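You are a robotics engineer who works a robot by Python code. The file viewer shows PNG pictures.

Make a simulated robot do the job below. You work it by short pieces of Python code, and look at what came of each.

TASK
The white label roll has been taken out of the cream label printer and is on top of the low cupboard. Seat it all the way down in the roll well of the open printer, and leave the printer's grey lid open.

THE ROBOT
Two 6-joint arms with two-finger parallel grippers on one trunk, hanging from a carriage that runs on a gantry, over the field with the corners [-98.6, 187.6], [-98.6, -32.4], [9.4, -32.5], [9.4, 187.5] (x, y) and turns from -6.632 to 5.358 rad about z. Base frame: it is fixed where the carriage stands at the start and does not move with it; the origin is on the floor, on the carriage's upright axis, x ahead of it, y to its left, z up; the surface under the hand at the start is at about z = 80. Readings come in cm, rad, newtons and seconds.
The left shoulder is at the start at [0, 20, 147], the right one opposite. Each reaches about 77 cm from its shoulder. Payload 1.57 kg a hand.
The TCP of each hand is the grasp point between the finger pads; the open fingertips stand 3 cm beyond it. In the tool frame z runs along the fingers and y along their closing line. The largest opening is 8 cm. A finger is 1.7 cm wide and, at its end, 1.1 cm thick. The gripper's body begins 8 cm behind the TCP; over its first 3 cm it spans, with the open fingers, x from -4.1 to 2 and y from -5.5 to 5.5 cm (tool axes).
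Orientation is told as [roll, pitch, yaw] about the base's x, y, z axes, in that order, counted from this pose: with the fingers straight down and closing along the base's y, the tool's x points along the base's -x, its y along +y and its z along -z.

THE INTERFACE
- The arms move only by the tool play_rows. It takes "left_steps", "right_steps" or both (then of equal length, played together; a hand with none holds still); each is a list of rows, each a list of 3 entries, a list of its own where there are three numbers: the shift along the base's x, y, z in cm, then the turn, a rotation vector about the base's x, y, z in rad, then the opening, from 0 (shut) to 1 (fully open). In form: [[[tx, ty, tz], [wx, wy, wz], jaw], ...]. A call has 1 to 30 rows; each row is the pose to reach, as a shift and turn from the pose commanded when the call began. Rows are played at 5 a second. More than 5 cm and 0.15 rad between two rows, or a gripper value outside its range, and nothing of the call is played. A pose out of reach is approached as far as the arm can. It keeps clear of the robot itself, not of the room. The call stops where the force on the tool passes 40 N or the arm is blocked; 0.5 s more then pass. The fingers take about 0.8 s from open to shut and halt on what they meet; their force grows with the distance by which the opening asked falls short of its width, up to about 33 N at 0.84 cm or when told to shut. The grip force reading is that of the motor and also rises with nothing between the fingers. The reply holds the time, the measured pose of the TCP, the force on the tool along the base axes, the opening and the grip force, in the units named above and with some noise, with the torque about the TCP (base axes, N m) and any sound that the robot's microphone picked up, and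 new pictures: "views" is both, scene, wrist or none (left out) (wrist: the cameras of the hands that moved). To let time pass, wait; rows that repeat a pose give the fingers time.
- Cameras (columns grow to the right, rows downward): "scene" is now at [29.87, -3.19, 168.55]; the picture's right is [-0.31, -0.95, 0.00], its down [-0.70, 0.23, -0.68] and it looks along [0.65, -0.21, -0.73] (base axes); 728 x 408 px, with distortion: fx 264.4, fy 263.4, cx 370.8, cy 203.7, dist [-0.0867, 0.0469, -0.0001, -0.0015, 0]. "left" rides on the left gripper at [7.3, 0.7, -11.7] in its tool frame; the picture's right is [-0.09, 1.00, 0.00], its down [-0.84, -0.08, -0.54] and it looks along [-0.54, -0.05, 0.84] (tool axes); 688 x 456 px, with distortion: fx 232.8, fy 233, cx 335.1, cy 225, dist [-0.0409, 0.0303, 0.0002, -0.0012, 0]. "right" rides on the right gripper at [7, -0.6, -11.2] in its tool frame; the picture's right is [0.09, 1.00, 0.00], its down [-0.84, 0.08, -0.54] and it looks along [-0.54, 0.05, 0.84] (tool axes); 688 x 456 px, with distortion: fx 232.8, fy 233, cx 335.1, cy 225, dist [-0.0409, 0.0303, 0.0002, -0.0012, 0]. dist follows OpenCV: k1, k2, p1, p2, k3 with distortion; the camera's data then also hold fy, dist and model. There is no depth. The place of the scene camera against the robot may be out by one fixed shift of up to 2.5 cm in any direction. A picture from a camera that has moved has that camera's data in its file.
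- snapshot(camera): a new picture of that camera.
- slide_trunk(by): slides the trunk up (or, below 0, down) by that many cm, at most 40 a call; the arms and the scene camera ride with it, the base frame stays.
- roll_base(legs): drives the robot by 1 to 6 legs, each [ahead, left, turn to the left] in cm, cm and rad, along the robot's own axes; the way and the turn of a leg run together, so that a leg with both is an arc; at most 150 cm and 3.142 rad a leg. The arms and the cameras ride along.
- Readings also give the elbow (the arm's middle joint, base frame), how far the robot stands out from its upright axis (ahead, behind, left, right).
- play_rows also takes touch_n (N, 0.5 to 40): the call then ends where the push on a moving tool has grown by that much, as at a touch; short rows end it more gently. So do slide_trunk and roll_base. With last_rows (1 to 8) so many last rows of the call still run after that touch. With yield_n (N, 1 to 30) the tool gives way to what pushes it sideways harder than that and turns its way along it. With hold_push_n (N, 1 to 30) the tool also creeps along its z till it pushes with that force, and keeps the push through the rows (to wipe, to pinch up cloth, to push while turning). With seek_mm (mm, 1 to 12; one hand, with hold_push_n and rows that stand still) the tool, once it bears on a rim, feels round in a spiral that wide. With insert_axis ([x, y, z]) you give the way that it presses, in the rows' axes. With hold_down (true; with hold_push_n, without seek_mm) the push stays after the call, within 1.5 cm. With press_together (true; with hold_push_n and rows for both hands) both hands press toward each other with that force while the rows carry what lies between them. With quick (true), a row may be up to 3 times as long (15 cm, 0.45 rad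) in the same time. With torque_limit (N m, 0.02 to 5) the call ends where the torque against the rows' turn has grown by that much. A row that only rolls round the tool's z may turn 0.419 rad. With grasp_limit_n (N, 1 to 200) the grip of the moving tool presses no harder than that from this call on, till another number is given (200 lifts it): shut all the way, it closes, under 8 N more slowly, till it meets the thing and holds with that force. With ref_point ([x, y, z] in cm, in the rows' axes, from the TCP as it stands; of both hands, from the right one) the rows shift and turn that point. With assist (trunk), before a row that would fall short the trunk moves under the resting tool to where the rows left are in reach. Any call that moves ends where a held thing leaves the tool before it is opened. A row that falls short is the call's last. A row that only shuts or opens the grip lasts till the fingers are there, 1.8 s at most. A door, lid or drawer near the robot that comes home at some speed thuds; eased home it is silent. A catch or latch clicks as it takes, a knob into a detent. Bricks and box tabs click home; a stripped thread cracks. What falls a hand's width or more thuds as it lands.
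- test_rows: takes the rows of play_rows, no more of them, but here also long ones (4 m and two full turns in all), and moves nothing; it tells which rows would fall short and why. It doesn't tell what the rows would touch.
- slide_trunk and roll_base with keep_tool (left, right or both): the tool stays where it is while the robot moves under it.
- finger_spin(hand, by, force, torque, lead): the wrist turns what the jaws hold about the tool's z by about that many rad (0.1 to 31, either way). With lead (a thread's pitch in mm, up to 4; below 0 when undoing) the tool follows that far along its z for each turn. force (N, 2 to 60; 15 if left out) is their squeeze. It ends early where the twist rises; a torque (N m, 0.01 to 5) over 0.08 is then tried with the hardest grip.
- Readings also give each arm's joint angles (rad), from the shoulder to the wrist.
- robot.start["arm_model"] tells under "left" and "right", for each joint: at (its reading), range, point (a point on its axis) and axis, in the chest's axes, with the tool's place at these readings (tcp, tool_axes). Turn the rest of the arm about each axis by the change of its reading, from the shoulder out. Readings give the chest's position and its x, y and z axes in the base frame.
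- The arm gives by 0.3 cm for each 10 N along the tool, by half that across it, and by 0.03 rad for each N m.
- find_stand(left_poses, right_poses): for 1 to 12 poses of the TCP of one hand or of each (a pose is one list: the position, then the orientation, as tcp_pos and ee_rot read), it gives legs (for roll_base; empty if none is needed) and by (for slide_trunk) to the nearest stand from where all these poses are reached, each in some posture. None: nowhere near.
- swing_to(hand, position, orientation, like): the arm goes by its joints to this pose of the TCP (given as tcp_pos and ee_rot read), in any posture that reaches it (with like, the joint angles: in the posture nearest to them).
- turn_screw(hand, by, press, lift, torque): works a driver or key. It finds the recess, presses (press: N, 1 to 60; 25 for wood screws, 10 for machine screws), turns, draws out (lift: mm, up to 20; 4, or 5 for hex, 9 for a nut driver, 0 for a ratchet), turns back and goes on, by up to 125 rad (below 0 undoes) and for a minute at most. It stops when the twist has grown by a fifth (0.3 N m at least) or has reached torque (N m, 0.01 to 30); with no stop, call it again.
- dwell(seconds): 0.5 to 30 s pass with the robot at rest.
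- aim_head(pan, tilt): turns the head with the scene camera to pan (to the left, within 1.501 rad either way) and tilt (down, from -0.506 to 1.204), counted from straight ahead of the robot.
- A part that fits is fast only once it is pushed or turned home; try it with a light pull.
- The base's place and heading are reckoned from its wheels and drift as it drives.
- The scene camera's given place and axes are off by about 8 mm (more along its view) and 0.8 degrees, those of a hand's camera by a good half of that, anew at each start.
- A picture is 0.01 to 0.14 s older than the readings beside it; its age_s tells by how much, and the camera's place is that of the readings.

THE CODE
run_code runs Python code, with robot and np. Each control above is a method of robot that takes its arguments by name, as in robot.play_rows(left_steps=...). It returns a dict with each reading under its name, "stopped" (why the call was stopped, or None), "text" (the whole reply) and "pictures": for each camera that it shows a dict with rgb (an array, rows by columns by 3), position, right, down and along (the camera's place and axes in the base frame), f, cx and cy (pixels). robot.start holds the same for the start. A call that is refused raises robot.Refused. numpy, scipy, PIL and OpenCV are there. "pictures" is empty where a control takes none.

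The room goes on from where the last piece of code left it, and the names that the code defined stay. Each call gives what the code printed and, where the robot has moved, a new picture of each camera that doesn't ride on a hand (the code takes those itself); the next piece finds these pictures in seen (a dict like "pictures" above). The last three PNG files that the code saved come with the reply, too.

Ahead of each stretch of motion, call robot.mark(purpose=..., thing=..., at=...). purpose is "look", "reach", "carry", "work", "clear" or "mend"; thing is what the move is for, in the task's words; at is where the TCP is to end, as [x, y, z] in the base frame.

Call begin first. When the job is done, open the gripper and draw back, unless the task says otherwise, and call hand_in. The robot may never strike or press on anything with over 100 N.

Request:
begin()

```text
The code runs in /workdir/runs/start0.
clock: 0.0
left_tcp_pos: [52.0, 20.06, 109.35]
left_ee_rot: [-0.002, -0.999, 0.0]
left_contact_force: [1.0, -0.5, 0.1]
left_wrist_torque: [-0.02, 0.01, 0.04]
left_grip_width: 7.98
left_finger_force: 0.2
left_joint angles: [0.0, 0.208, 0.0, 1.648, 0.0, -0.855, 0.0]
left_elbow: [9.38, 19.94, 118.0]
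right_tcp_pos: [52.1, -20.02, 111.99]
right_ee_rot: [0.0, -1.005, 0.0]
right_contact_force: [-0.3, -0.3, 0.3]
right_wrist_torque: [-0.01, -0.01, -0.01]
right_grip_width: 8.02
right_finger_force: 0.1
right_joint angles: [0.0, 0.225, 0.0, 1.738, 0.0, -0.96, 0.0]
right_elbow: [9.9, -19.79, 118.28]
trunk travel left (down, up): [-55.0, 8.6]
robot x, y, heading: [-0.19, -0.07, -0.003]
stands out: [55.0, 9.4, 26.3, 26.3]
chest position: [0.15, -0.03, 147.08]
chest axes: [[1.0, 0.0, 0.0], [0.0, 1.0, 0.0], [0.0, 0.0, 1.0]]
head pan, tilt: [-0.312, 0.822]
at 0 s; pictures: scene
```

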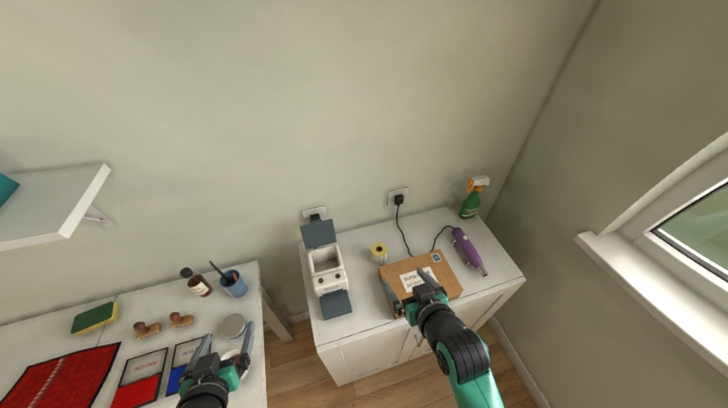

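```python
import cv2, json
from PIL import Image
print({k:v for k,v in robot.start.items() if k not in ('pictures','text')})
s=robot.snapshot(camera='scene')
p=s['pictures']['scene']
print({k:v for k,v in p.items() if k!='rgb'})
def crop(p,box,sc,name):
    im=Image.fromarray(np.asarray(p['rgb']).astype(np.uint8)).crop(box)
    im=im.resize((int(im.width*sc),int(im.height*sc)),Image.BICUBIC); im.save(name)
crop(p,(280,180,460,340),6,'a.png')
P0=p
l=robot.snapshot(camera='left')['pictures']['left']; r=robot.snapshot(camera='right')['pictures']['right']
crop(l,(0,0,688,456),1.5,'l.png');crop(r,(0,0,688,456),2,'r.png')
L0=l;R0=r
```

```text
{'stopped': None, 'clock': 0.0, 'left_tcp_pos': [52.0, 20.06, 109.35], 'left_ee_rot': [-0.002, -0.999, 0.0], 'left_contact_force': [1.0, -0.5, 0.1], 'left_wrist_torque': [-0.02, 0.01, 0.04], 'left_grip_width': 7.98, 'left_finger_force': 0.2, 'left_joint angles': [0.0, 0.208, 0.0, 1.648, 0.0, -0.855, 0.0], 'left_elbow': [9.38, 19.94, 118.0], 'right_tcp_pos': [52.1, -20.02, 111.99], 'right_ee_rot': [0.0, -1.005, 0.0], 'right_contact_force': [-0.3, -0.3, 0.3], 'right_wrist_torque': [-0.01, -0.01, -0.01], 'right_grip_width': 8.02, 'right_finger_force': 0.1, 'right_joint angles': [0.0, 0.225, 0.0, 1.738, 0.0, -0.96, 0.0], 'right_elbow': [9.9, -19.79, 118.28], 'trunk travel left (down, up)': [-55.0, 8.6], 'robot x, y, heading': [-0.19, -0.07, -0.003], 'stands out': [55.0, 9.4, 26.3, 26.3], 'chest position': [0.15, -0.03, 147.08], 'chest axes': [[1.0, 0.0, 0.0], [0.0, 1.0, 0.0], [0.0, 0.0, 1.0]], 'head pan, tilt': [-0.312, 0.822], 'arm_model': {'left': {'at': [0.0, 0.20769, 0.0, 1.64742, 0.0, -0.85504, -0.00017], 'range': [[-1.8675, 1.8675], [-1.15192, 2.16421], [0.0, 0.0], [0.03491, 2.56563], [-2.86234, 2.86234], [-0.95993, 2.00713], [-3.00197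, 3.00197]], 'point': [[0.0, 19.96, 9.52], [0.0, 19.96, 0.0], [1.87, 19.96, -8.89], [9.51, 19.96, -28.95], [17.67, 19.96, -30.05], [33.02, 19.96, -25.56], [38.91, 19.96, -29.35]], 'axis': [[0.0, 0.0, 1.0], [0.0001, -1.0, 0.0], [0.0, 0.0, 0.0], [0.0001, -1.0, 0.0], [-0.9599, 0.0, -0.2804], [0.0, -1.0, 0.0], [-0.8414, 0.0, 0.5403]], 'slides': [False, False, False, False, False, False, False], 'tcp': [51.95, 19.96, -37.72], 'tool_axes': [[-0.5403, 0.0001, -0.8414], [0.0, 1.0, 0.0001], [0.8414, 0.0, -0.5403]]}, 'right': {'at': [0.0, 0.22427, 0.0, 1.73887, -0.00017, -0.95993, 0.00017], 'range': [[-1.8675, 1.8675], [-1.15192, 2.16421], [0.0, 0.0], [0.03491, 2.56563], [-2.86234, 2.86234], [-0.95993, 2.00713], [-3.00197, 3.00197]], 'point': [[0.0, -19.96, 9.52], [0.0, -19.96, 0.0], [2.02, -19.96, -8.86], [10.0, -19.96, -28.79], [18.22, -19.96, -29.0], [33.0, -19.96, -22.88], [38.9, -19.96, -26.64]], 'axis': [[0.0, 0.0, -1.0], [0.0, -1.0, 0.0], [0.0, 0.0, 0.0], [0.0, -1.0, 0.0], [0.924, 0.0, 0.3825], [-0.0001, -1.0, 0.0002], [0.8433, -0.0002, -0.5375]], 'slides': [False, False, False, False, False, False, False], 'tcp': [51.97, -19.96, -34.98], 'tool_axes': [[-0.5375, 0.0001, -0.8433], [0.0002, 1.0, 0.0], [0.8433, -0.0002, -0.5375]]}}}
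{'position': array([ 29.87,  -3.19, 168.55]), 'right': array([-0.3074, -0.9516,  0.    ]), 'down': array([-0.6972,  0.2252, -0.6806]), 'along': array([ 0.6477, -0.2092, -0.7327]), 'f': 264.4, 'cx': 370.8, 'cy': 203.7, 'fy': 263.4, 'dist': array([-0.0867,  0.0469, -0.0001, -0.0015,  0.    ]), 'model': 'radial', 'age_s': 0.03}
at 0 s; pictures: a.png, l.png, r.png
```

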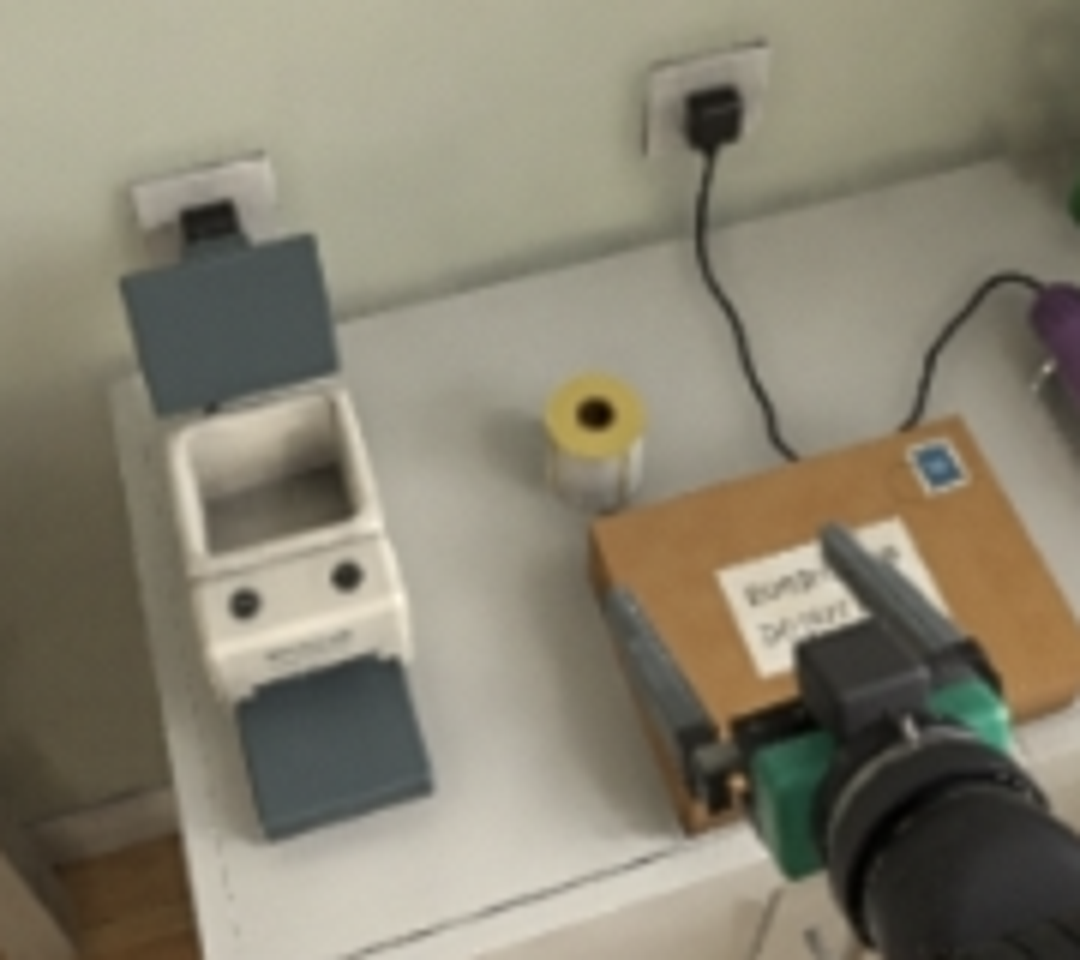

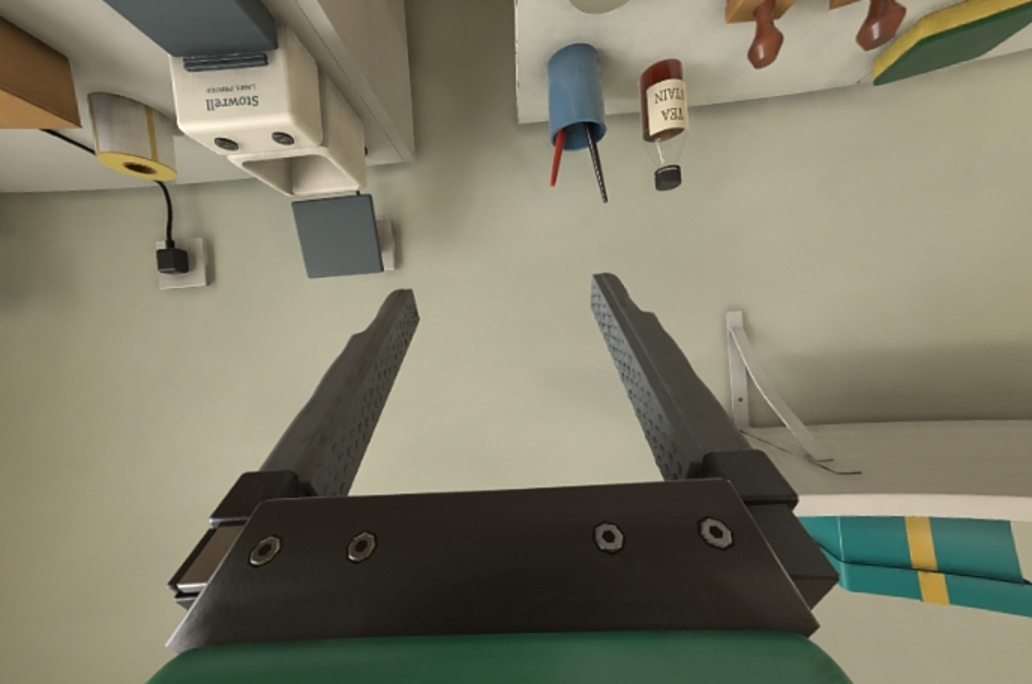

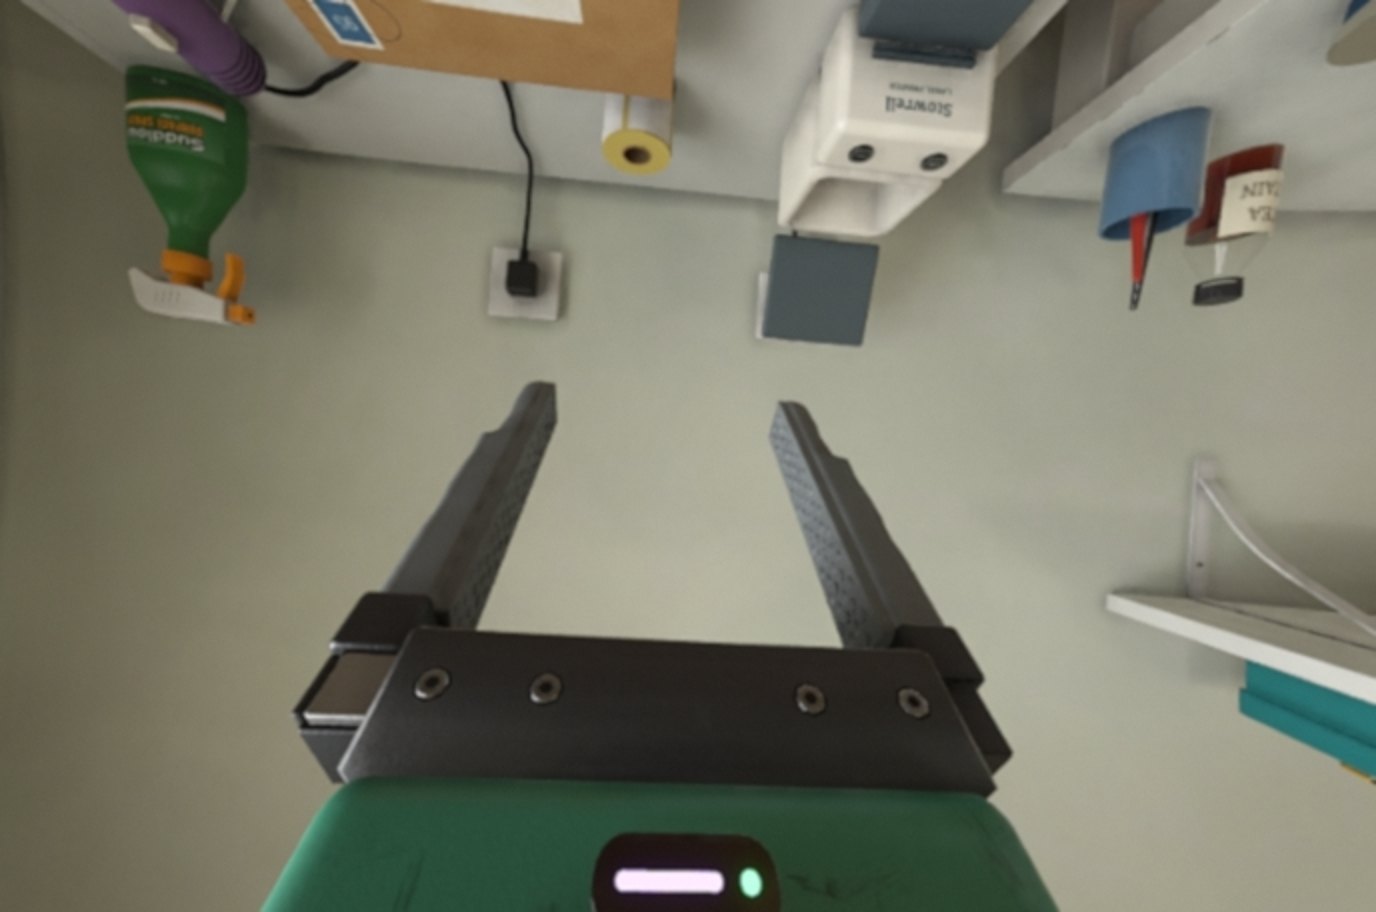

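```python
def avg(cam,n=8):
    ps=[robot.snapshot(camera=cam)['pictures'][cam] for i in range(n)]
    p=dict(ps[0]); p['rgb']=np.mean([np.asarray(q['rgb'],float) for q in ps],0)
    for k in ('position','right','down','along'): p[k]=np.mean([np.asarray(q[k],float) for q in ps],0)
    return p
P0=avg('scene');L0=avg('left');R0=avg('right')
from PIL import ImageDraw
def crop(p,box,sc,name,grid=10,pts=None):
    im=Image.fromarray(np.clip(np.asarray(p['rgb']),0,255).astype(np.uint8)).crop(box)
    im=im.resize((int(im.width*sc),int(im.height*sc)),Image.BICUBIC)
    d=ImageDraw.Draw(im)
    if grid:
        for x in range(-(-box[0]//grid)*grid,box[2],grid):
            X=(x-box[0]+.5)*sc; d.line([X,0,X,8],fill=(255,0,0)); d.text((X+2,8),str(x),fill=(255,0,0))
        for y in range(-(-box[1]//grid)*grid,box[3],grid):
            Y=(y-box[1]+.5)*sc; d.line([0,Y,8,Y],fill=(255,0,0)); d.text((10,Y-5),str(y),fill=(255,0,0))
    if pts is not None:
        for u,v in pts:
            X=(u-box[0]+.5)*sc;Y=(v-box[1]+.5)*sc
            d.ellipse([X-1.5,Y-1.5,X+1.5,Y+1.5],fill=(255,0,255))
    im.save(name)
crop(P0,(290,205,410,325),9,'a.png')
crop(L0,(40,0,290,200),5,'l.png')
crop(R0,(280,0,520,190),5,'r.png')
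for q in (L0,R0): print({k:v for k,v in q.items() if k!='rgb'})
```

```text
{'position': array([ 38.25,  20.63, 109.54]), 'right': array([0.0495, 0.9958, 0.077 ]), 'down': array([-0.0052, -0.0769,  0.997 ]), 'along': array([ 0.9988, -0.0498,  0.0014]), 'f': 232.8, 'cx': 335.1, 'cy': 225.0, 'fy': 233.0, 'dist': array([-0.0409,  0.0303,  0.0002, -0.0012,  0.    ]), 'model': 'radial', 'age_s': 0.031}
{'position': array([ 38.78, -20.69, 112.34]), 'right': array([-0.0495,  0.9958, -0.0781]), 'down': array([-0.0075,  0.0778,  0.997 ]), 'along': array([0.9988, 0.0499, 0.0037]), 'f': 232.8, 'cx': 335.1, 'cy': 225.0, 'fy': 233.0, 'dist': array([-0.0409,  0.0303,  0.0002, -0.0012,  0.    ]), 'model': 'radial', 'age_s': 0.026}
at 0 s; pictures: a.png, l.png, r.png
```

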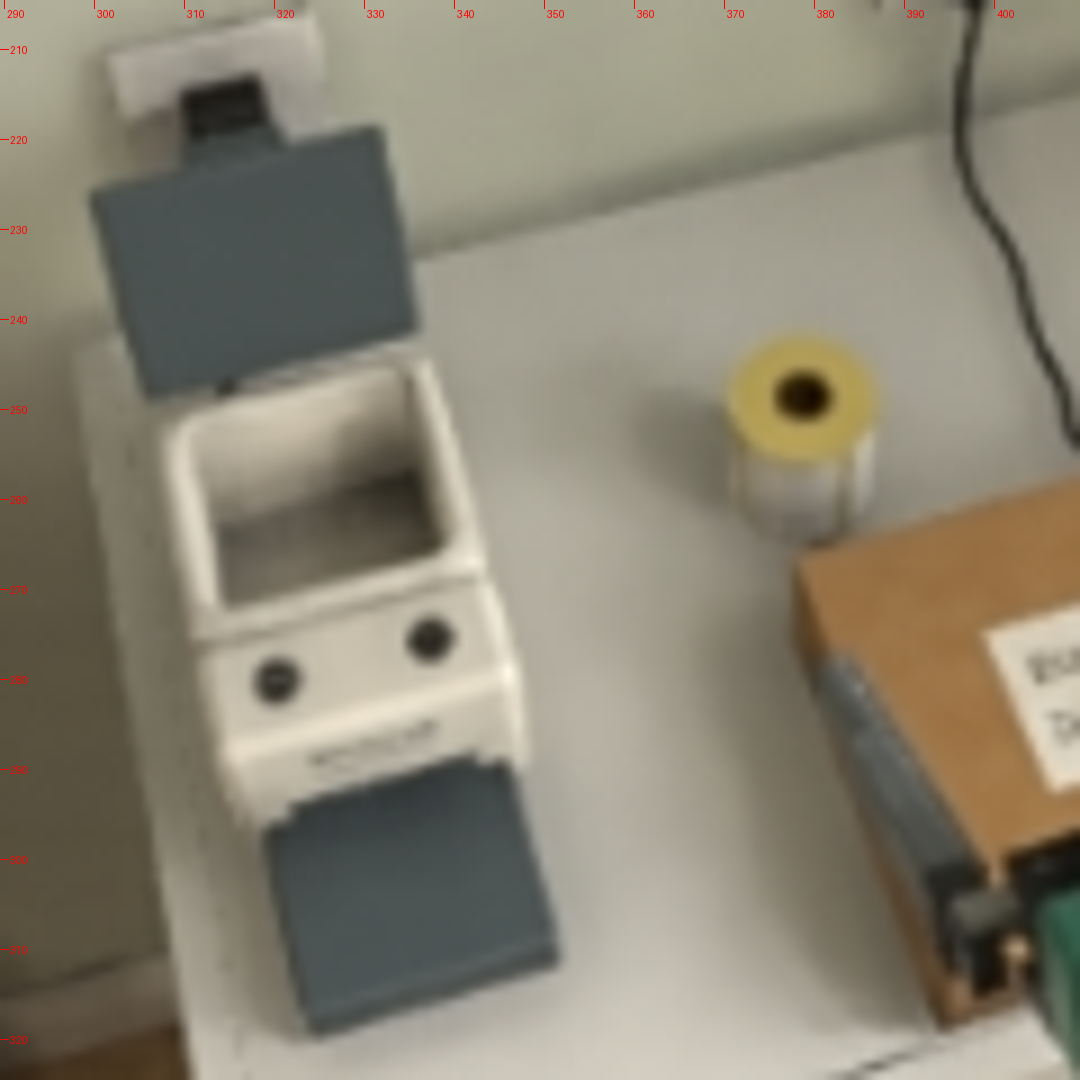

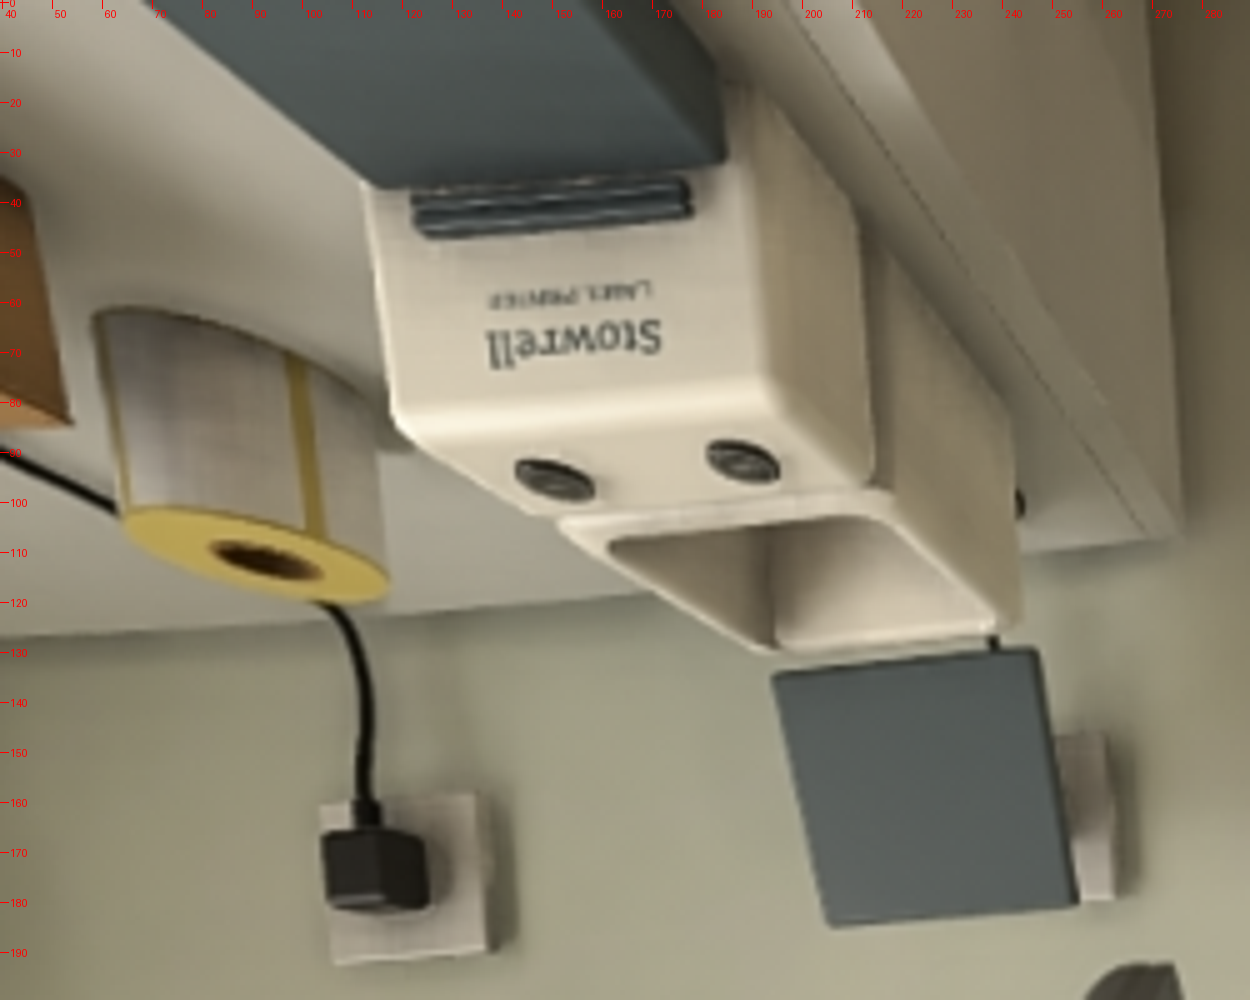

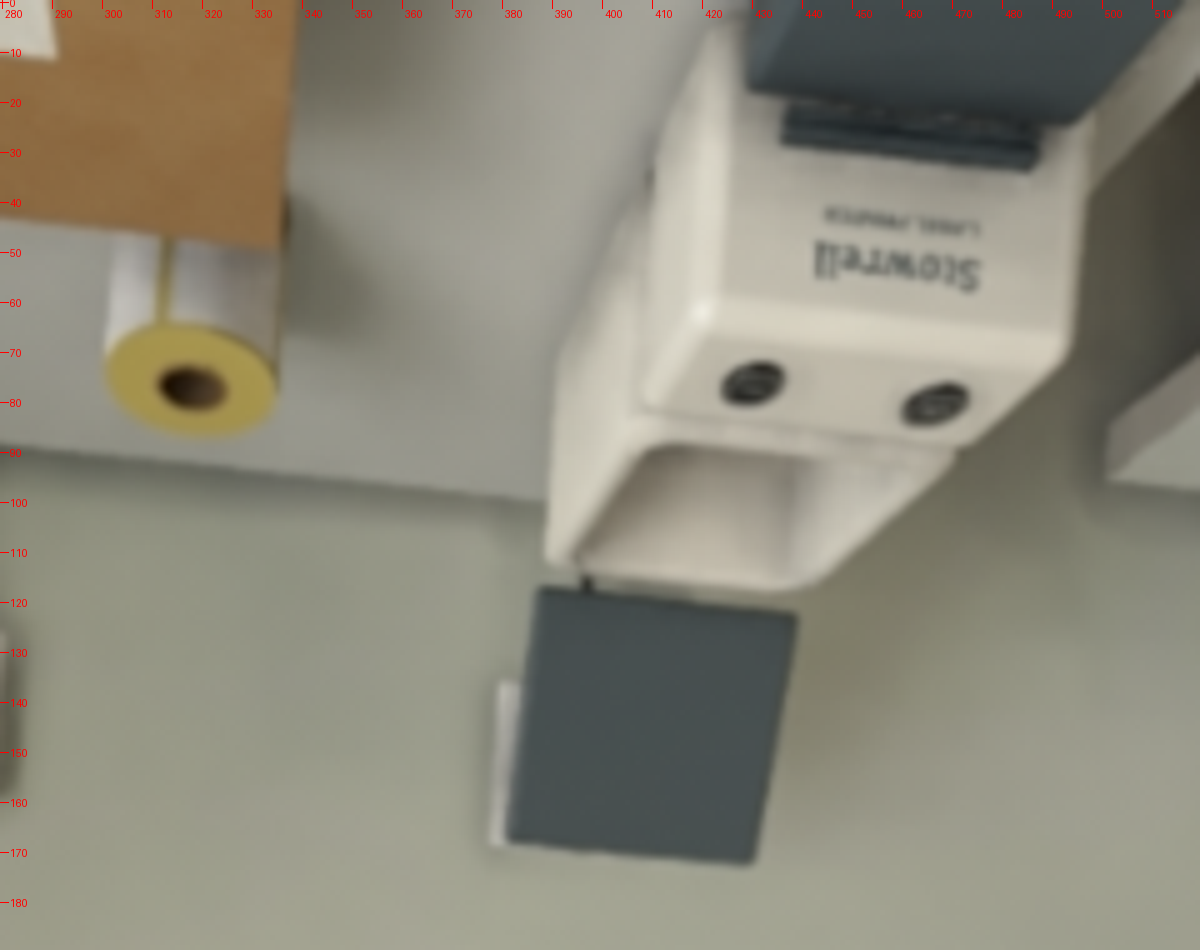

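```python
def K(p): return np.array([[p['f'],0,p['cx']],[0,p.get('fy',p['f']),p['cy']],[0,0,1.]])
def Rm(p):
    R=np.array([p['right'],p['down'],p['along']],float); u,s,vt=np.linalg.svd(R); return u@vt
def ray(p,uv):
    n=cv2.undistortPoints(np.array([[uv]],float),K(p),np.asarray(p['dist'],float))[0,0]
    d=Rm(p).T@np.array([n[0],n[1],1]); return np.asarray(p['position'],float),d/np.linalg.norm(d)
def proj(p,X):
    X=np.atleast_2d(np.asarray(X,float)); c=(X-p['position'])@Rm(p).T
    return cv2.projectPoints(c,np.zeros(3),np.zeros(3),K(p),np.asarray(p['dist'],float))[0][:,0]
def tri(obs):
    A=np.zeros((3,3));b=np.zeros(3)
    for p,uv in obs:
        o,d=ray(p,uv);M=np.eye(3)-np.outer(d,d);A+=M;b+=M@o
    X=np.linalg.solve(A,b)
    return X,[np.round(proj(p,X)[0]-uv,1).tolist() for p,uv in obs]
def onz(p,uv,z):
    o,d=ray(p,uv);return o+d*(z-o[2])/d[2]
def un(box,sc): return lambda x,y:(box[0]+x/sc-.5,box[1]+y/sc-.5)
S=un((290,205),9);L=un((40,0),5);R=un((280,0),5)
F={'rolltop':(S(803,396),L(266,560),R(193,388)),
'btnL':(S(276,681),L(743,461),R(935,404)),
'btnR':(S(430,639),L(554,480),R(753,384)),
'lidTL':(S(91,191),L(1079,904),R(755,865)),
'lidTR':(S(381,125),L(829,927),R(505,841)),
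'lidBL':(S(147,400),L(1037,649),R(798,614)),
'lidBR':(S(419,330),L(772,676),R(539,586)),
'wellFL':(S(224,612),L(880,515),R(945,465)),
'wellFR':(S(452,548),L(603,541),R(648,441)),
'wellBR':(S(412,362),L(778,645),R(573,563)),
'wellBL':(S(183,422),L(995,627),R(800,580)),
}
np.set_printoptions(precision=2,suppress=True)
for k,(a,b,c) in F.items():
    print(k,*tri([(P0,a),(L0,b),(R0,c)]),'| LR',*tri([(L0,b),(R0,c)]))
print('parcel corner',tri([(P0,S(798,560)),(L0,L(73,424)),(R0,R(281,247))]))
```

```text
rolltop [ 79.46 -23.31  86.25] [[2.7, 1.2], [8.8, 5.9], [2.2, -3.1]] | LR [ 78.87 -23.65  86.31] [[3.2, 4.8], [0.1, -5.2]]
btnL [72.24 -0.61 88.78] [[3.1, 1.0], [8.3, 6.8], [3.1, -3.4]] | LR [71.67 -1.16 88.86] [[2.3, 5.6], [1.9, -5.8]]
btnR [72.09 -6.3  88.91] [[3.0, 1.1], [9.3, 7.0], [3.0, -3.5]] | LR [71.52 -6.8  88.98] [[2.9, 5.7], [1.5, -6.0]]
lidTL [88.57  2.02 99.04] [[2.3, 0.5], [3.5, 2.6], [0.8, -1.4]] | LR [87.91  1.6  99.05] [[0.5, 2.2], [0.3, -2.3]]
lidTR [88.23 -9.12 99.13] [[2.8, 0.6], [4.2, 2.6], [1.5, -1.4]] | LR [87.6  -9.56 99.12] [[0.6, 2.3], [0.2, -2.4]]
lidBL [85.95  2.09 88.9 ] [[2.4, 0.3], [4.0, 3.4], [1.7, -2.1]] | LR [85.44  1.61 88.97] [[0.8, 3.0], [0.7, -3.1]]
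lidBR [85.6  -9.05 89.12] [[2.8, 0.7], [5.2, 3.7], [1.8, -2.0]] | LR [84.96 -9.5  89.19] [[1.1, 3.2], [0.5, -3.4]]
wellFL [75.57  1.29 88.7 ] [[1.3, 1.6], [5.0, 5.1], [-0.6, -2.0]] | LR [74.8   1.1  88.85] [[1.3, 3.8], [1.2, -3.9]]
wellFR [75.82 -8.03 88.59] [[3.1, 0.7], [7.6, 5.7], [3.1, -3.3]] | LR [75.34 -8.56 88.63] [[2.3, 4.8], [1.0, -5.2]]
wellBR [84.65 -8.17 88.41] [[2.0, 1.0], [4.9, 4.4], [0.9, -2.6]] | LR [83.91 -8.44 88.53] [[1.4, 3.7], [0.6, -4.0]]
wellBL [84.5   1.07 88.46] [[2.1, 1.1], [4.5, 3.4], [0.2, -1.1]] | LR [83.59  0.7  88.62] [[0.7, 2.5], [0.6, -2.6]]
parcel corner (array([ 72.51, -20.58,  86.15]), [[2.5, 1.1], [12.3, 8.1], [2.5, -4.1]])
at 0 s; pictures: none, as the robot has not moved
```

```python
from scipy.optimize import least_squares
from scipy.spatial.transform import Rotation as Rot
def adj(p,d):
    q=dict(p); R=Rm(p)@Rot.from_rotvec(d[3:6]).as_matrix().T
    q['position']=np.asarray(p['position'],float)+d[:3]; q['right'],q['down'],q['along']=R; return q
F2={k:v for k,v in F.items() if not k.startswith('well')}
F2['parcel']=(S(798,560),L(73,424),R(281,247))
keys=list(F2)
X0=np.array([tri(list(zip((P0,L0,R0),F2[k])))[0] for k in keys])
def res(x):
    cams=[adj(p,x[6*i:6*i+6]) for i,p in enumerate((P0,L0,R0))]
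    X=x[18:].reshape(-1,3); r=[]
    for i,c in enumerate(cams):
        r+=list(((proj(c,X)-np.array([F2[k][i] for k in keys]))/0.4).ravel())
    r+=list(x[0:3]/1.3)+list(x[3:6]/0.01)+list(x[6:9]/0.35)+list(x[9:12]/0.007)+list(x[12:15]/0.35)+list(x[15:18]/0.007)
    return np.array(r)
o=least_squares(res,np.r_[np.zeros(18),X0.ravel()])
np.set_printoptions(precision=3,suppress=True)
print(o.cost,o.x[:18].reshape(3,6)); print(o.fun[:48]*0.4)
for k,X in zip(keys,o.x[18:].reshape(-1,3)): print(k,X)
Pa,La,Ra=[adj(p,o.x[6*i:6*i+6]) for i,p in enumerate((P0,L0,R0))]
for k,(a,b,c) in F.items():
    if k.startswith('well'): print(k,*tri([(Pa,a),(La,b),(Ra,c)]))
for pit in (0,-0.3,-0.6):
    print(pit,robot.find_stand(right_poses=[[79.3,-23.4,86,0,pit,0],[79.3,-23.4,99,0,pit,0],[80,-3.5,99,0,pit,0],[80,-3.5,87,0,pit,0]]))
```

```text
9.802772520831583 [[-1.019 -0.657 -0.143 -0.006  0.     0.005]
 [ 0.747  0.014  0.222 -0.003 -0.     0.004]
 [-0.673  0.034 -0.212  0.001  0.003  0.005]]
[ 0.077  0.114  0.342  0.112  0.179  0.139 -0.376  0.173  0.097 -0.159
 -0.113 -0.259  0.237  0.006 -0.426 -0.125  0.054  0.183  0.128  0.184
  0.084  0.19  -0.095 -0.022 -0.052 -0.136 -0.148 -0.243  0.042 -0.167
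 -0.068 -0.083 -0.004 -0.163  0.051 -0.152  0.015 -0.166 -0.191  0.038
  0.115  0.089  0.08   0.17   0.055  0.184 -0.093  0.072]
rolltop [ 79.259 -23.413  86.162]
btnL [71.556 -0.721 88.947]
btnR [71.543 -6.368 88.996]
lidTL [87.696  2.101 99.084]
lidTR [87.743 -9.035 99.086]
lidBL [85.101  2.075 89.106]
lidBR [85.028 -9.028 89.179]
parcel [ 72.34  -20.683  86.063]
wellFL [74.799  1.224 88.913] [[-1.4, 0.8], [-1.5, -0.4], [-2.9, 1.1]]
wellFR [75.317 -8.062 88.656] [[0.2, -0.2], [0.0, -0.0], [0.6, -0.3]]
wellBR [84.057 -8.14  88.496] [[-0.6, 0.2], [-0.3, 0.4], [-0.9, -0.3]]
wellBL [83.636  1.054 88.672] [[-0.4, 0.6], [-0.1, -0.5], [-1.4, 1.2]]
0 {'stopped': None, 'text': 'legs: None\nby: None', 'legs': None, 'by': None, 'pictures': {}}
-0.3 {'stopped': None, 'text': 'legs: None\nby: None', 'legs': None, 'by': None, 'pictures': {}}
-0.6 {'stopped': None, 'text': 'legs: None\nby: None', 'legs': None, 'by': None, 'pictures': {}}
at 0 s; pictures: scene
```

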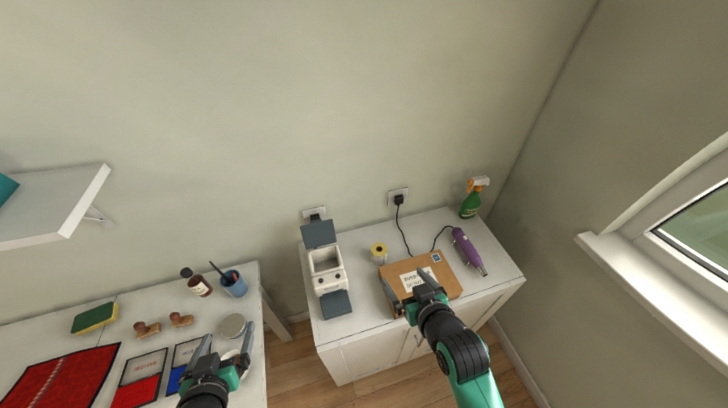

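```python
AM=robot.start['arm_model']
def fk_chest(hand,q,full=False):
    m=AM[hand];T=np.eye(4);pts=[]
    for i in range(7):
        a=np.array(m['axis'][i],float);p=np.array(m['point'][i],float)
        pts.append(T[:3,:3]@p+T[:3,3])
        if np.linalg.norm(a)<.5: continue
        Rr=Rot.from_rotvec(a/np.linalg.norm(a)*(q[i]-m['at'][i])).as_matrix()
        A=np.eye(4);A[:3,:3]=Rr;A[:3,3]=p-Rr@p;T=T@A
    pos=T[:3,:3]@np.array(m['tcp'])+T[:3,3];Rt=T[:3,:3]@np.array(m['tool_axes']).T
    return (pos,Rt,np.array(pts)) if full else (pos,Rt)
D0=np.diag([-1.,1,-1])
def Rof(rpy): return Rot.from_euler('xyz',rpy).as_matrix()@D0
def rpyof(Rt): return Rot.from_matrix(Rt@D0).as_euler('xyz')
def Rz(h): return Rot.from_rotvec([0,0,h]).as_matrix()
IDX=[0,1,3,4,5,6]
def ik(hand,pos,Rt,stand,q0=None,n=8):
    x,y,h,z=stand
    pc=Rz(h).T@(np.array(pos)-[x,y,z]);Rc=Rz(h).T@Rt
    rg=np.array(AM[hand]['range'])[IDX]
    def f(v):
        q=np.zeros(7);q[IDX]=v;p,Rr=fk_chest(hand,q)
        return np.r_[p-pc,20*Rot.from_matrix(Rr@Rc.T).as_rotvec()]
    best=None;rs=np.random.RandomState(0)
    for t in range(n):
        v0=np.array(q0 if q0 is not None else AM[hand]['at'])[IDX] if t==0 else rs.uniform(rg[:,0],rg[:,1])
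        o=least_squares(f,np.clip(v0,rg[:,0]+1e-3,rg[:,1]-1e-3),bounds=(rg[:,0],rg[:,1]),max_nfev=60)
        e=np.linalg.norm(o.fun)
        if best is None or e<best[1]-1e-3:
            q=np.zeros(7);q[IDX]=o.x;best=(q,e)
        if e<0.02:break
    return best
print(Rof([0,-1.005,0]),fk_chest('right',AM['right']['at']))
# roll size
zt=86.16
for nm,p,pts in (('L',La,[L(119,519),L(160,506),L(250,517),L(330,541),L(390,580),L(345,604),L(250,591),L(170,561)]),('R',Ra,[R(104,368),R(130,332),R(180,322),R(240,341),R(277,392),R(250,428),R(200,438),R(135,415)]),('S',Pa,[S(727,398),S(803,335),S(879,398),S(803,462)])):
    X=np.array([onz(p,u,zt) for u in pts])[:,:2]
    c=np.linalg.lstsq(np.c_[2*X,np.ones(len(X))],(X**2).sum(1),rcond=None)[0]
    print(nm,c[:2],2*np.sqrt(c[2]+c[0]**2+c[1]**2))
t=onz(La,L(317,537),zt);o_,d_=ray(La,L(292,350));s_=np.linalg.norm(t[:2]-o_[:2])/np.linalg.norm(d_[:2]);print('stripe',t,o_+s_*d_)
def topview(p,z,x0,x1,y0,y1,sc,name,step=5):
    xs=np.arange(x1,x0,-1/sc);ys=np.arange(y1,y0,-1/sc)
    G=np.stack(np.meshgrid(xs,ys,indexing='ij'),-1).reshape(-1,2)
    uv=proj(p,np.c_[G,np.full(len(G),z)]).reshape(len(xs),len(ys),2).astype(np.float32)
    im=cv2.remap(np.clip(p['rgb'],0,255).astype(np.uint8),uv[...,0],uv[...,1],cv2.INTER_CUBIC)
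    im=Image.fromarray(im);d=ImageDraw.Draw(im)
    for x in range(int(np.ceil(x0/step))*step,int(x1)+1,step):
        d.text((0,(x1-x)*sc-5),str(x),fill=(255,0,0))
        for y in range(int(np.ceil(y0/step))*step,int(y1)+1,step):
            X,Y=(y1-y)*sc,(x1-x)*sc;d.ellipse([X-1,Y-1,X+1,Y+1],fill=(255,0,0));d.text((X,0),str(y),fill=(255,0,0))
    im.save(name)
topview(Pa,80,20,110,-100,80,7,'a.png',10)
topview(Pa,88.8,68,90,-14,7,40,'b.png',1)
topview(La,88.8,68,90,-14,7,40,'c.png',1)
```

```text
[[-0.536  0.     0.844]
 [ 0.     1.     0.   ]
 [-0.844  0.    -0.536]] (array([ 51.97, -19.96, -34.98]), array([[-0.537,  0.   ,  0.843],
       [ 0.   ,  1.   , -0.   ],
       [-0.843,  0.   , -0.537]]))
L [ 79.216 -23.289] 6.485100913531674
R [ 79.113 -23.478] 6.215053135541371
S [ 79.261 -23.385] 6.192202277327755
stripe [ 78.047 -20.262  86.16 ] [ 78.028 -20.28   79.827]
at 0 s; pictures: a.png, b.png, c.png
```

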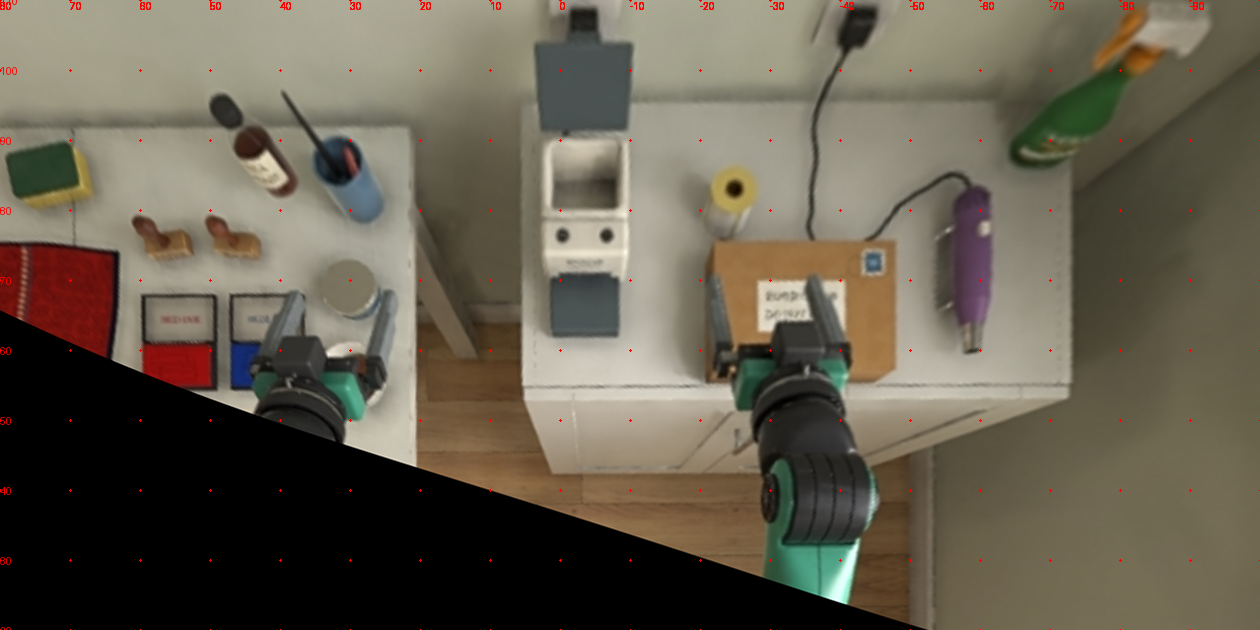

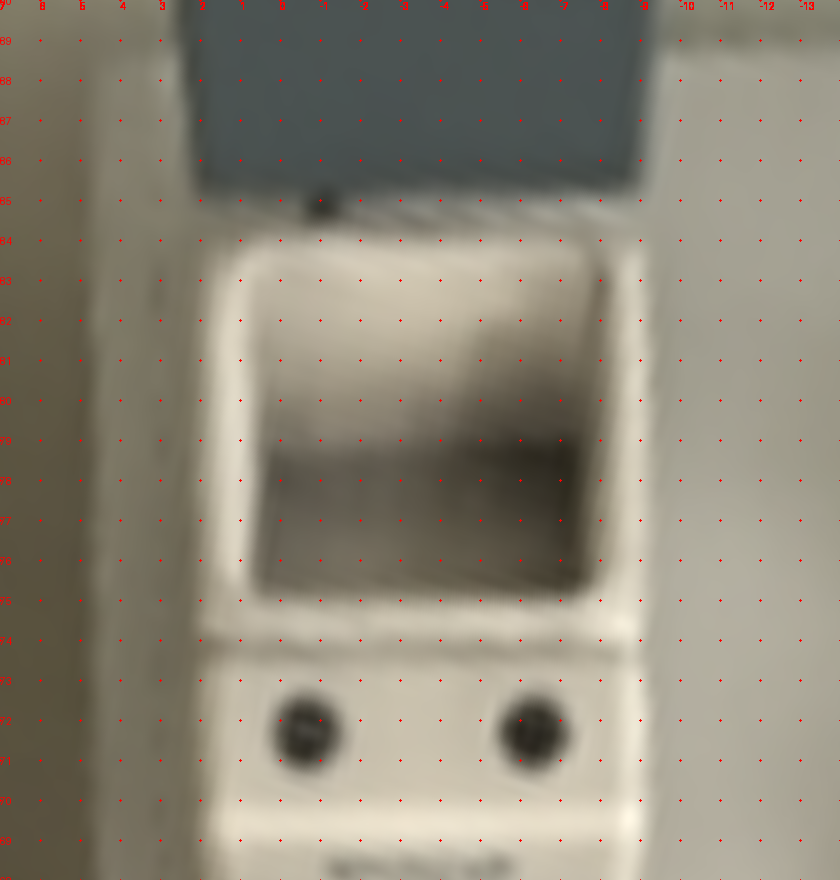

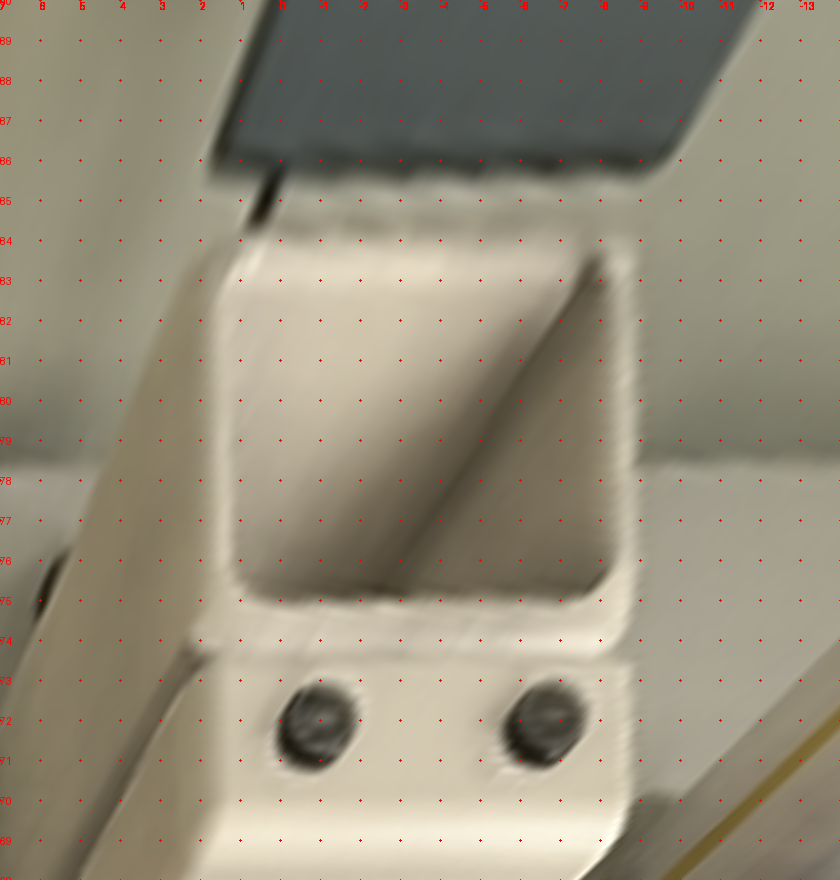

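```python
def Rtool(th,az): return Rof([0,-th,az])
def minth(g,az,stand):
    for th in np.arange(0.1,1.1,0.05):
        Rt=Rtool(th,az);q,e=ik('right',np.array(g)-2*Rt[:,2],Rt,stand,q0=[stand[2],.7,0,.6,0,-.9,0],n=1)
        if e<0.05: return round(th,2)
for h in (0.8,1.05,1.25):
    for z in (147,142,138,134,130):
        st=(9.2,-13+20*np.cos(h),h,z)
        print(h,z,[minth(g,az,st) for g,az in (([79.2,-23.4,85],-.2),([79.2,-13,97],0),([79.2,-3.5,94],0),([79.2,-3.5,87],0),([79.2,-3.5,94],.785),([79.2,-3.5,87],.785))])
```

```text
0.8 147 [None, np.float64(0.4), np.float64(0.6), None, None, None]
0.8 142 [None, np.float64(0.25), np.float64(0.6), None, np.float64(0.55), None]
0.8 138 [np.float64(0.6), np.float64(0.85), np.float64(0.8), np.float64(0.5), np.float64(1.0), None]
0.8 134 [np.float64(0.4), np.float64(1.0), np.float64(0.9), np.float64(0.65), None, np.float64(0.45)]
0.8 130 [np.float64(0.3), None, np.float64(1.0), np.float64(0.8), None, np.float64(1.05)]
1.05 147 [None, np.float64(0.65), np.float64(0.4), None, np.float64(0.55), None]
1.05 142 [np.float64(0.6), np.float64(0.8), np.float64(0.7), np.float64(0.45), np.float64(0.9), None]
1.05 138 [np.float64(0.4), np.float64(0.9), np.float64(0.85), np.float64(0.55), None, np.float64(0.4)]
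1.05 134 [np.float64(0.25), np.float64(1.0), np.float64(0.95), np.float64(0.2), None, np.float64(0.25)]
1.05 130 [np.float64(0.8), None, np.float64(1.05), np.float64(0.85), None, None]
1.25 147 [None, np.float64(0.15), np.float64(0.5), None, np.float64(0.4), None]
1.25 142 [np.float64(0.45), np.float64(0.8), np.float64(0.75), np.float64(0.35), np.float64(0.95), np.float64(0.55)]
1.25 138 [np.float64(0.5), np.float64(0.9), np.float64(0.85), np.float64(0.6), None, np.float64(0.75)]
1.25 134 [np.float64(0.7), np.float64(1.0), np.float64(0.95), np.float64(0.75), None, np.float64(1.0)]
1.25 130 [np.float64(0.8), None, np.float64(1.05), np.float64(0.9), None, None]
at 0 s; pictures: none, as the robot has not moved
```

```python
def show(r,keys=('stopped','clock','right_tcp_pos','right_ee_rot','right_contact_force','right_grip_width','right_finger_force','right_joint angles','robot x, y, heading','chest position')):
    for k in keys: print(k,r.get(k))
robot.mark(purpose='reach',thing='white label roll',at=[44.6,36,112])
r=robot.roll_base(legs=[[3.72,-11.97,1.253]])
print(r['text'])
```

```text
clock: 3.5
left_tcp_pos: [6.17, 48.45, 109.36]
left_ee_rot: [0.0, -1.0, 1.255]
left_contact_force: [-0.2, -0.3, 0.1]
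left_wrist_torque: [-0.03, 0.0, 0.04]
left_grip_width: 7.98
left_finger_force: 0.0
left_joint angles: [0.0, 0.208, 0.0, 1.648, 0.002, -0.855, 0.0]
left_elbow: [-7.06, 8.26, 118.12]
right_tcp_pos: [44.22, 36.08, 112.04]
right_ee_rot: [-0.003, -1.003, 1.255]
right_contact_force: [-0.5, 0.8, 0.2]
right_wrist_torque: [0.0, 0.02, 0.03]
right_grip_width: 8.02
right_finger_force: 0.1
right_joint angles: [0.0, 0.225, 0.0, 1.738, -0.002, -0.96, 0.0]
right_elbow: [31.11, -3.39, 118.39]
trunk travel left (down, up): [-55.0, 8.6]
robot x, y, heading: [8.92, -7.1, 1.255]
stands out: [55.0, 9.4, 26.3, 26.3]
chest position: [9.12, -7.06, 146.81]
chest axes: [[0.3103, 0.9506, -0.0001], [-0.9506, 0.3103, -0.0001], [-0.0001, 0.0001, 1.0]]
head pan, tilt: [-0.312, 0.822]
at 4 s; pictures: scene
```

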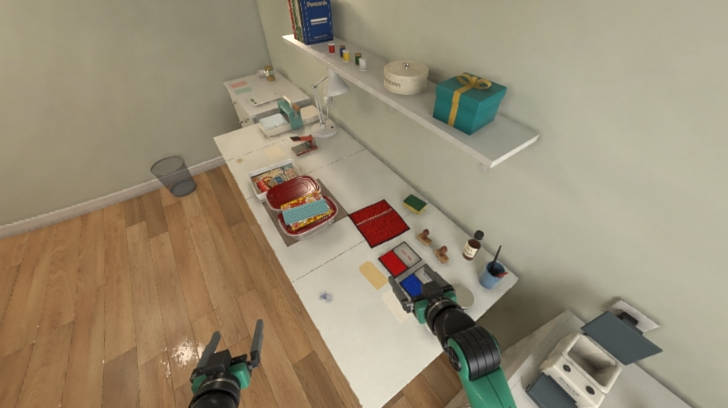

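```python
P1=avg('scene')
robot.mark(purpose='look',thing='label printer and white label roll',at=r['right_tcp_pos'])
r=robot.aim_head(pan=-1.5,tilt=0.88)
P2=avg('scene')
def stand(r): return (r['chest position'][0],r['chest position'][1],r['robot x, y, heading'][2],r['chest position'][2])
def fk(hand,q,st):
    p,Rt=fk_chest(hand,q);return Rz(st[2])@p+[st[0],st[1],st[3]],Rz(st[2])@Rt
def rows_abs(r,poses,jaws,hand='right'):
    p0=np.array(r[hand+'_tcp_pos']);R0_=Rof(r[hand+'_ee_rot'])
    if np.isscalar(jaws): jaws=[jaws]*len(poses)
    return [[(np.array(p)-p0).tolist(),Rot.from_matrix(Rt@R0_.T).as_rotvec().tolist(),float(j)] for (p,Rt),j in zip(poses,jaws)]
def ease(n): 
    t=np.arange(1,n+1)/n; return 0.5*t+0.5*(3*t**2-2*t**3)
def stepmax(rows):
    P=np.array([[0,0,0]]+[x[0] for x in rows]);Rr=Rot.from_rotvec([[0,0,0]]+[x[1] for x in rows])
    return np.linalg.norm(np.diff(P,axis=0),axis=1).max(),(Rr[1:]*Rr[:-1].inv()).magnitude().max()
st=stand(r);q0=np.array(r['right_joint angles']);print(fk('right',q0,st)[0],r['right_tcp_pos'])
qv,e=ik('right',[77,-2.5,101],Rtool(.38,.21),st,q0=[1.05,.7,0,.6,0,-.9,0]);print(qv,e)
poses=[fk('right',q0+(qv-q0)*s,st) for s in ease(16)]
rows=rows_abs(r,poses,1);print(stepmax(rows));print(np.array([p for p,_ in poses])[::3])
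print(robot.test_rows(right_steps=rows)['text'])
print(robot.snapshot(camera='right').keys())
```

```text
[ 44.236  36.17  111.83 ] [44.21, 36.1, 112.04]
[ 1.037  1.062  0.     0.035 -0.004 -0.853  0.01 ] 4.228599575113319
(np.float64(4.757668230401012), np.float64(0.1005711553209066))
[[ 46.364  36.186 110.891]
 [ 55.899  34.567 107.059]
 [ 67.223  28.405 103.113]
 [ 75.944  17.796 100.424]
 [ 79.679   6.271  99.405]
 [ 79.795  -1.882  99.462]]
every row is in reach
dict_keys(['stopped', 'text', 'taken', 'pictures'])
at 5 s; pictures: scene
```

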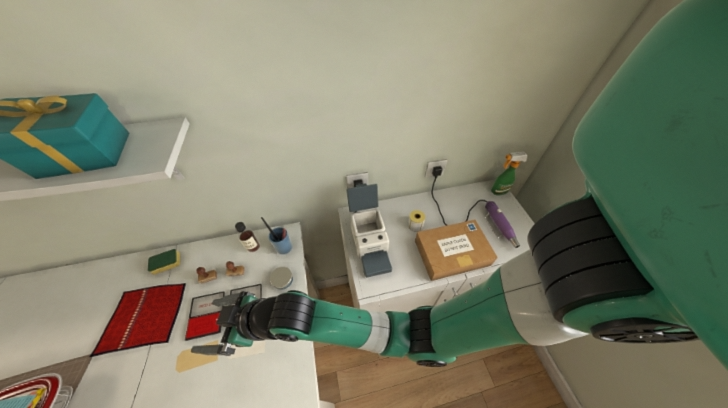

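```python
for th in (.2,.3,.4,.5,.6):
    for q6 in (-.95,-.8,-.65):
        out=[]
        for q4 in (.06,.25,.5,.8):
            q2=th-q6-q4
            p,Rt=fk_chest('right',[0,q2,0,q4,0,q6,0]);out.append((round(p[0],1),round(p[2]+147,1)))
        print(th,q6,[(float(a),float(b)) for a,b in out],np.round(rpyof(Rt)[1],2))
crop(P2,(335,165,445,285),9,'a.png')
crop(P1,(515,290,675,408),7,'b.png')
```

```text
0.2 -0.95 [(53.0, 101.3), (50.4, 96.1), (45.6, 90.2), (38.1, 85.0)] -0.2
0.2 -0.8 [(48.9, 94.3), (45.5, 89.6), (39.9, 84.5), (31.7, 80.4)] -0.2
0.2 -0.65 [(43.8, 88.0), (39.8, 83.8), (33.5, 79.6), (24.8, 76.8)] -0.2
0.3 -0.95 [(57.3, 106.8), (55.2, 101.4), (51.0, 95.0), (44.1, 89.1)] -0.3
0.3 -0.8 [(53.9, 99.4), (51.1, 94.4), (46.0, 88.8), (38.2, 83.9)] -0.3
0.3 -0.65 [(49.5, 92.6), (45.9, 88.1), (40.0, 83.3), (31.7, 79.7)] -0.3
0.4 -0.95 [(61.0, 112.7), (59.5, 107.1), (55.9, 100.4), (49.7, 93.8)] -0.4
0.4 -0.8 [(58.4, 105.0), (56.1, 99.7), (51.5, 93.6), (44.3, 88.0)] -0.4
0.4 -0.65 [(54.7, 97.9), (51.6, 93.0), (46.2, 87.6), (38.2, 83.2)] -0.4
0.5 -0.95 [(64.1, 119.0), (63.2, 113.3), (60.3, 106.2), (54.7, 99.0)] -0.5
0.5 -0.8 [(62.3, 111.1), (60.5, 105.6), (56.6, 99.0), (50.0, 92.8)] -0.5
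0.5 -0.65 [(59.3, 103.6), (56.7, 98.4), (51.9, 92.5), (44.4, 87.3)] -0.5
0.6 -0.95 [(66.6, 125.5), (66.2, 119.7), (64.1, 112.4), (59.2, 104.7)] -0.6
0.6 -0.8 [(65.6, 117.5), (64.3, 111.8), (61.1, 104.9), (55.2, 98.0)] -0.6
0.6 -0.65 [(63.3, 109.7), (61.3, 104.3), (57.1, 98.0), (50.2, 92.0)] -0.6
at 5 s; pictures: a.png, b.png
```

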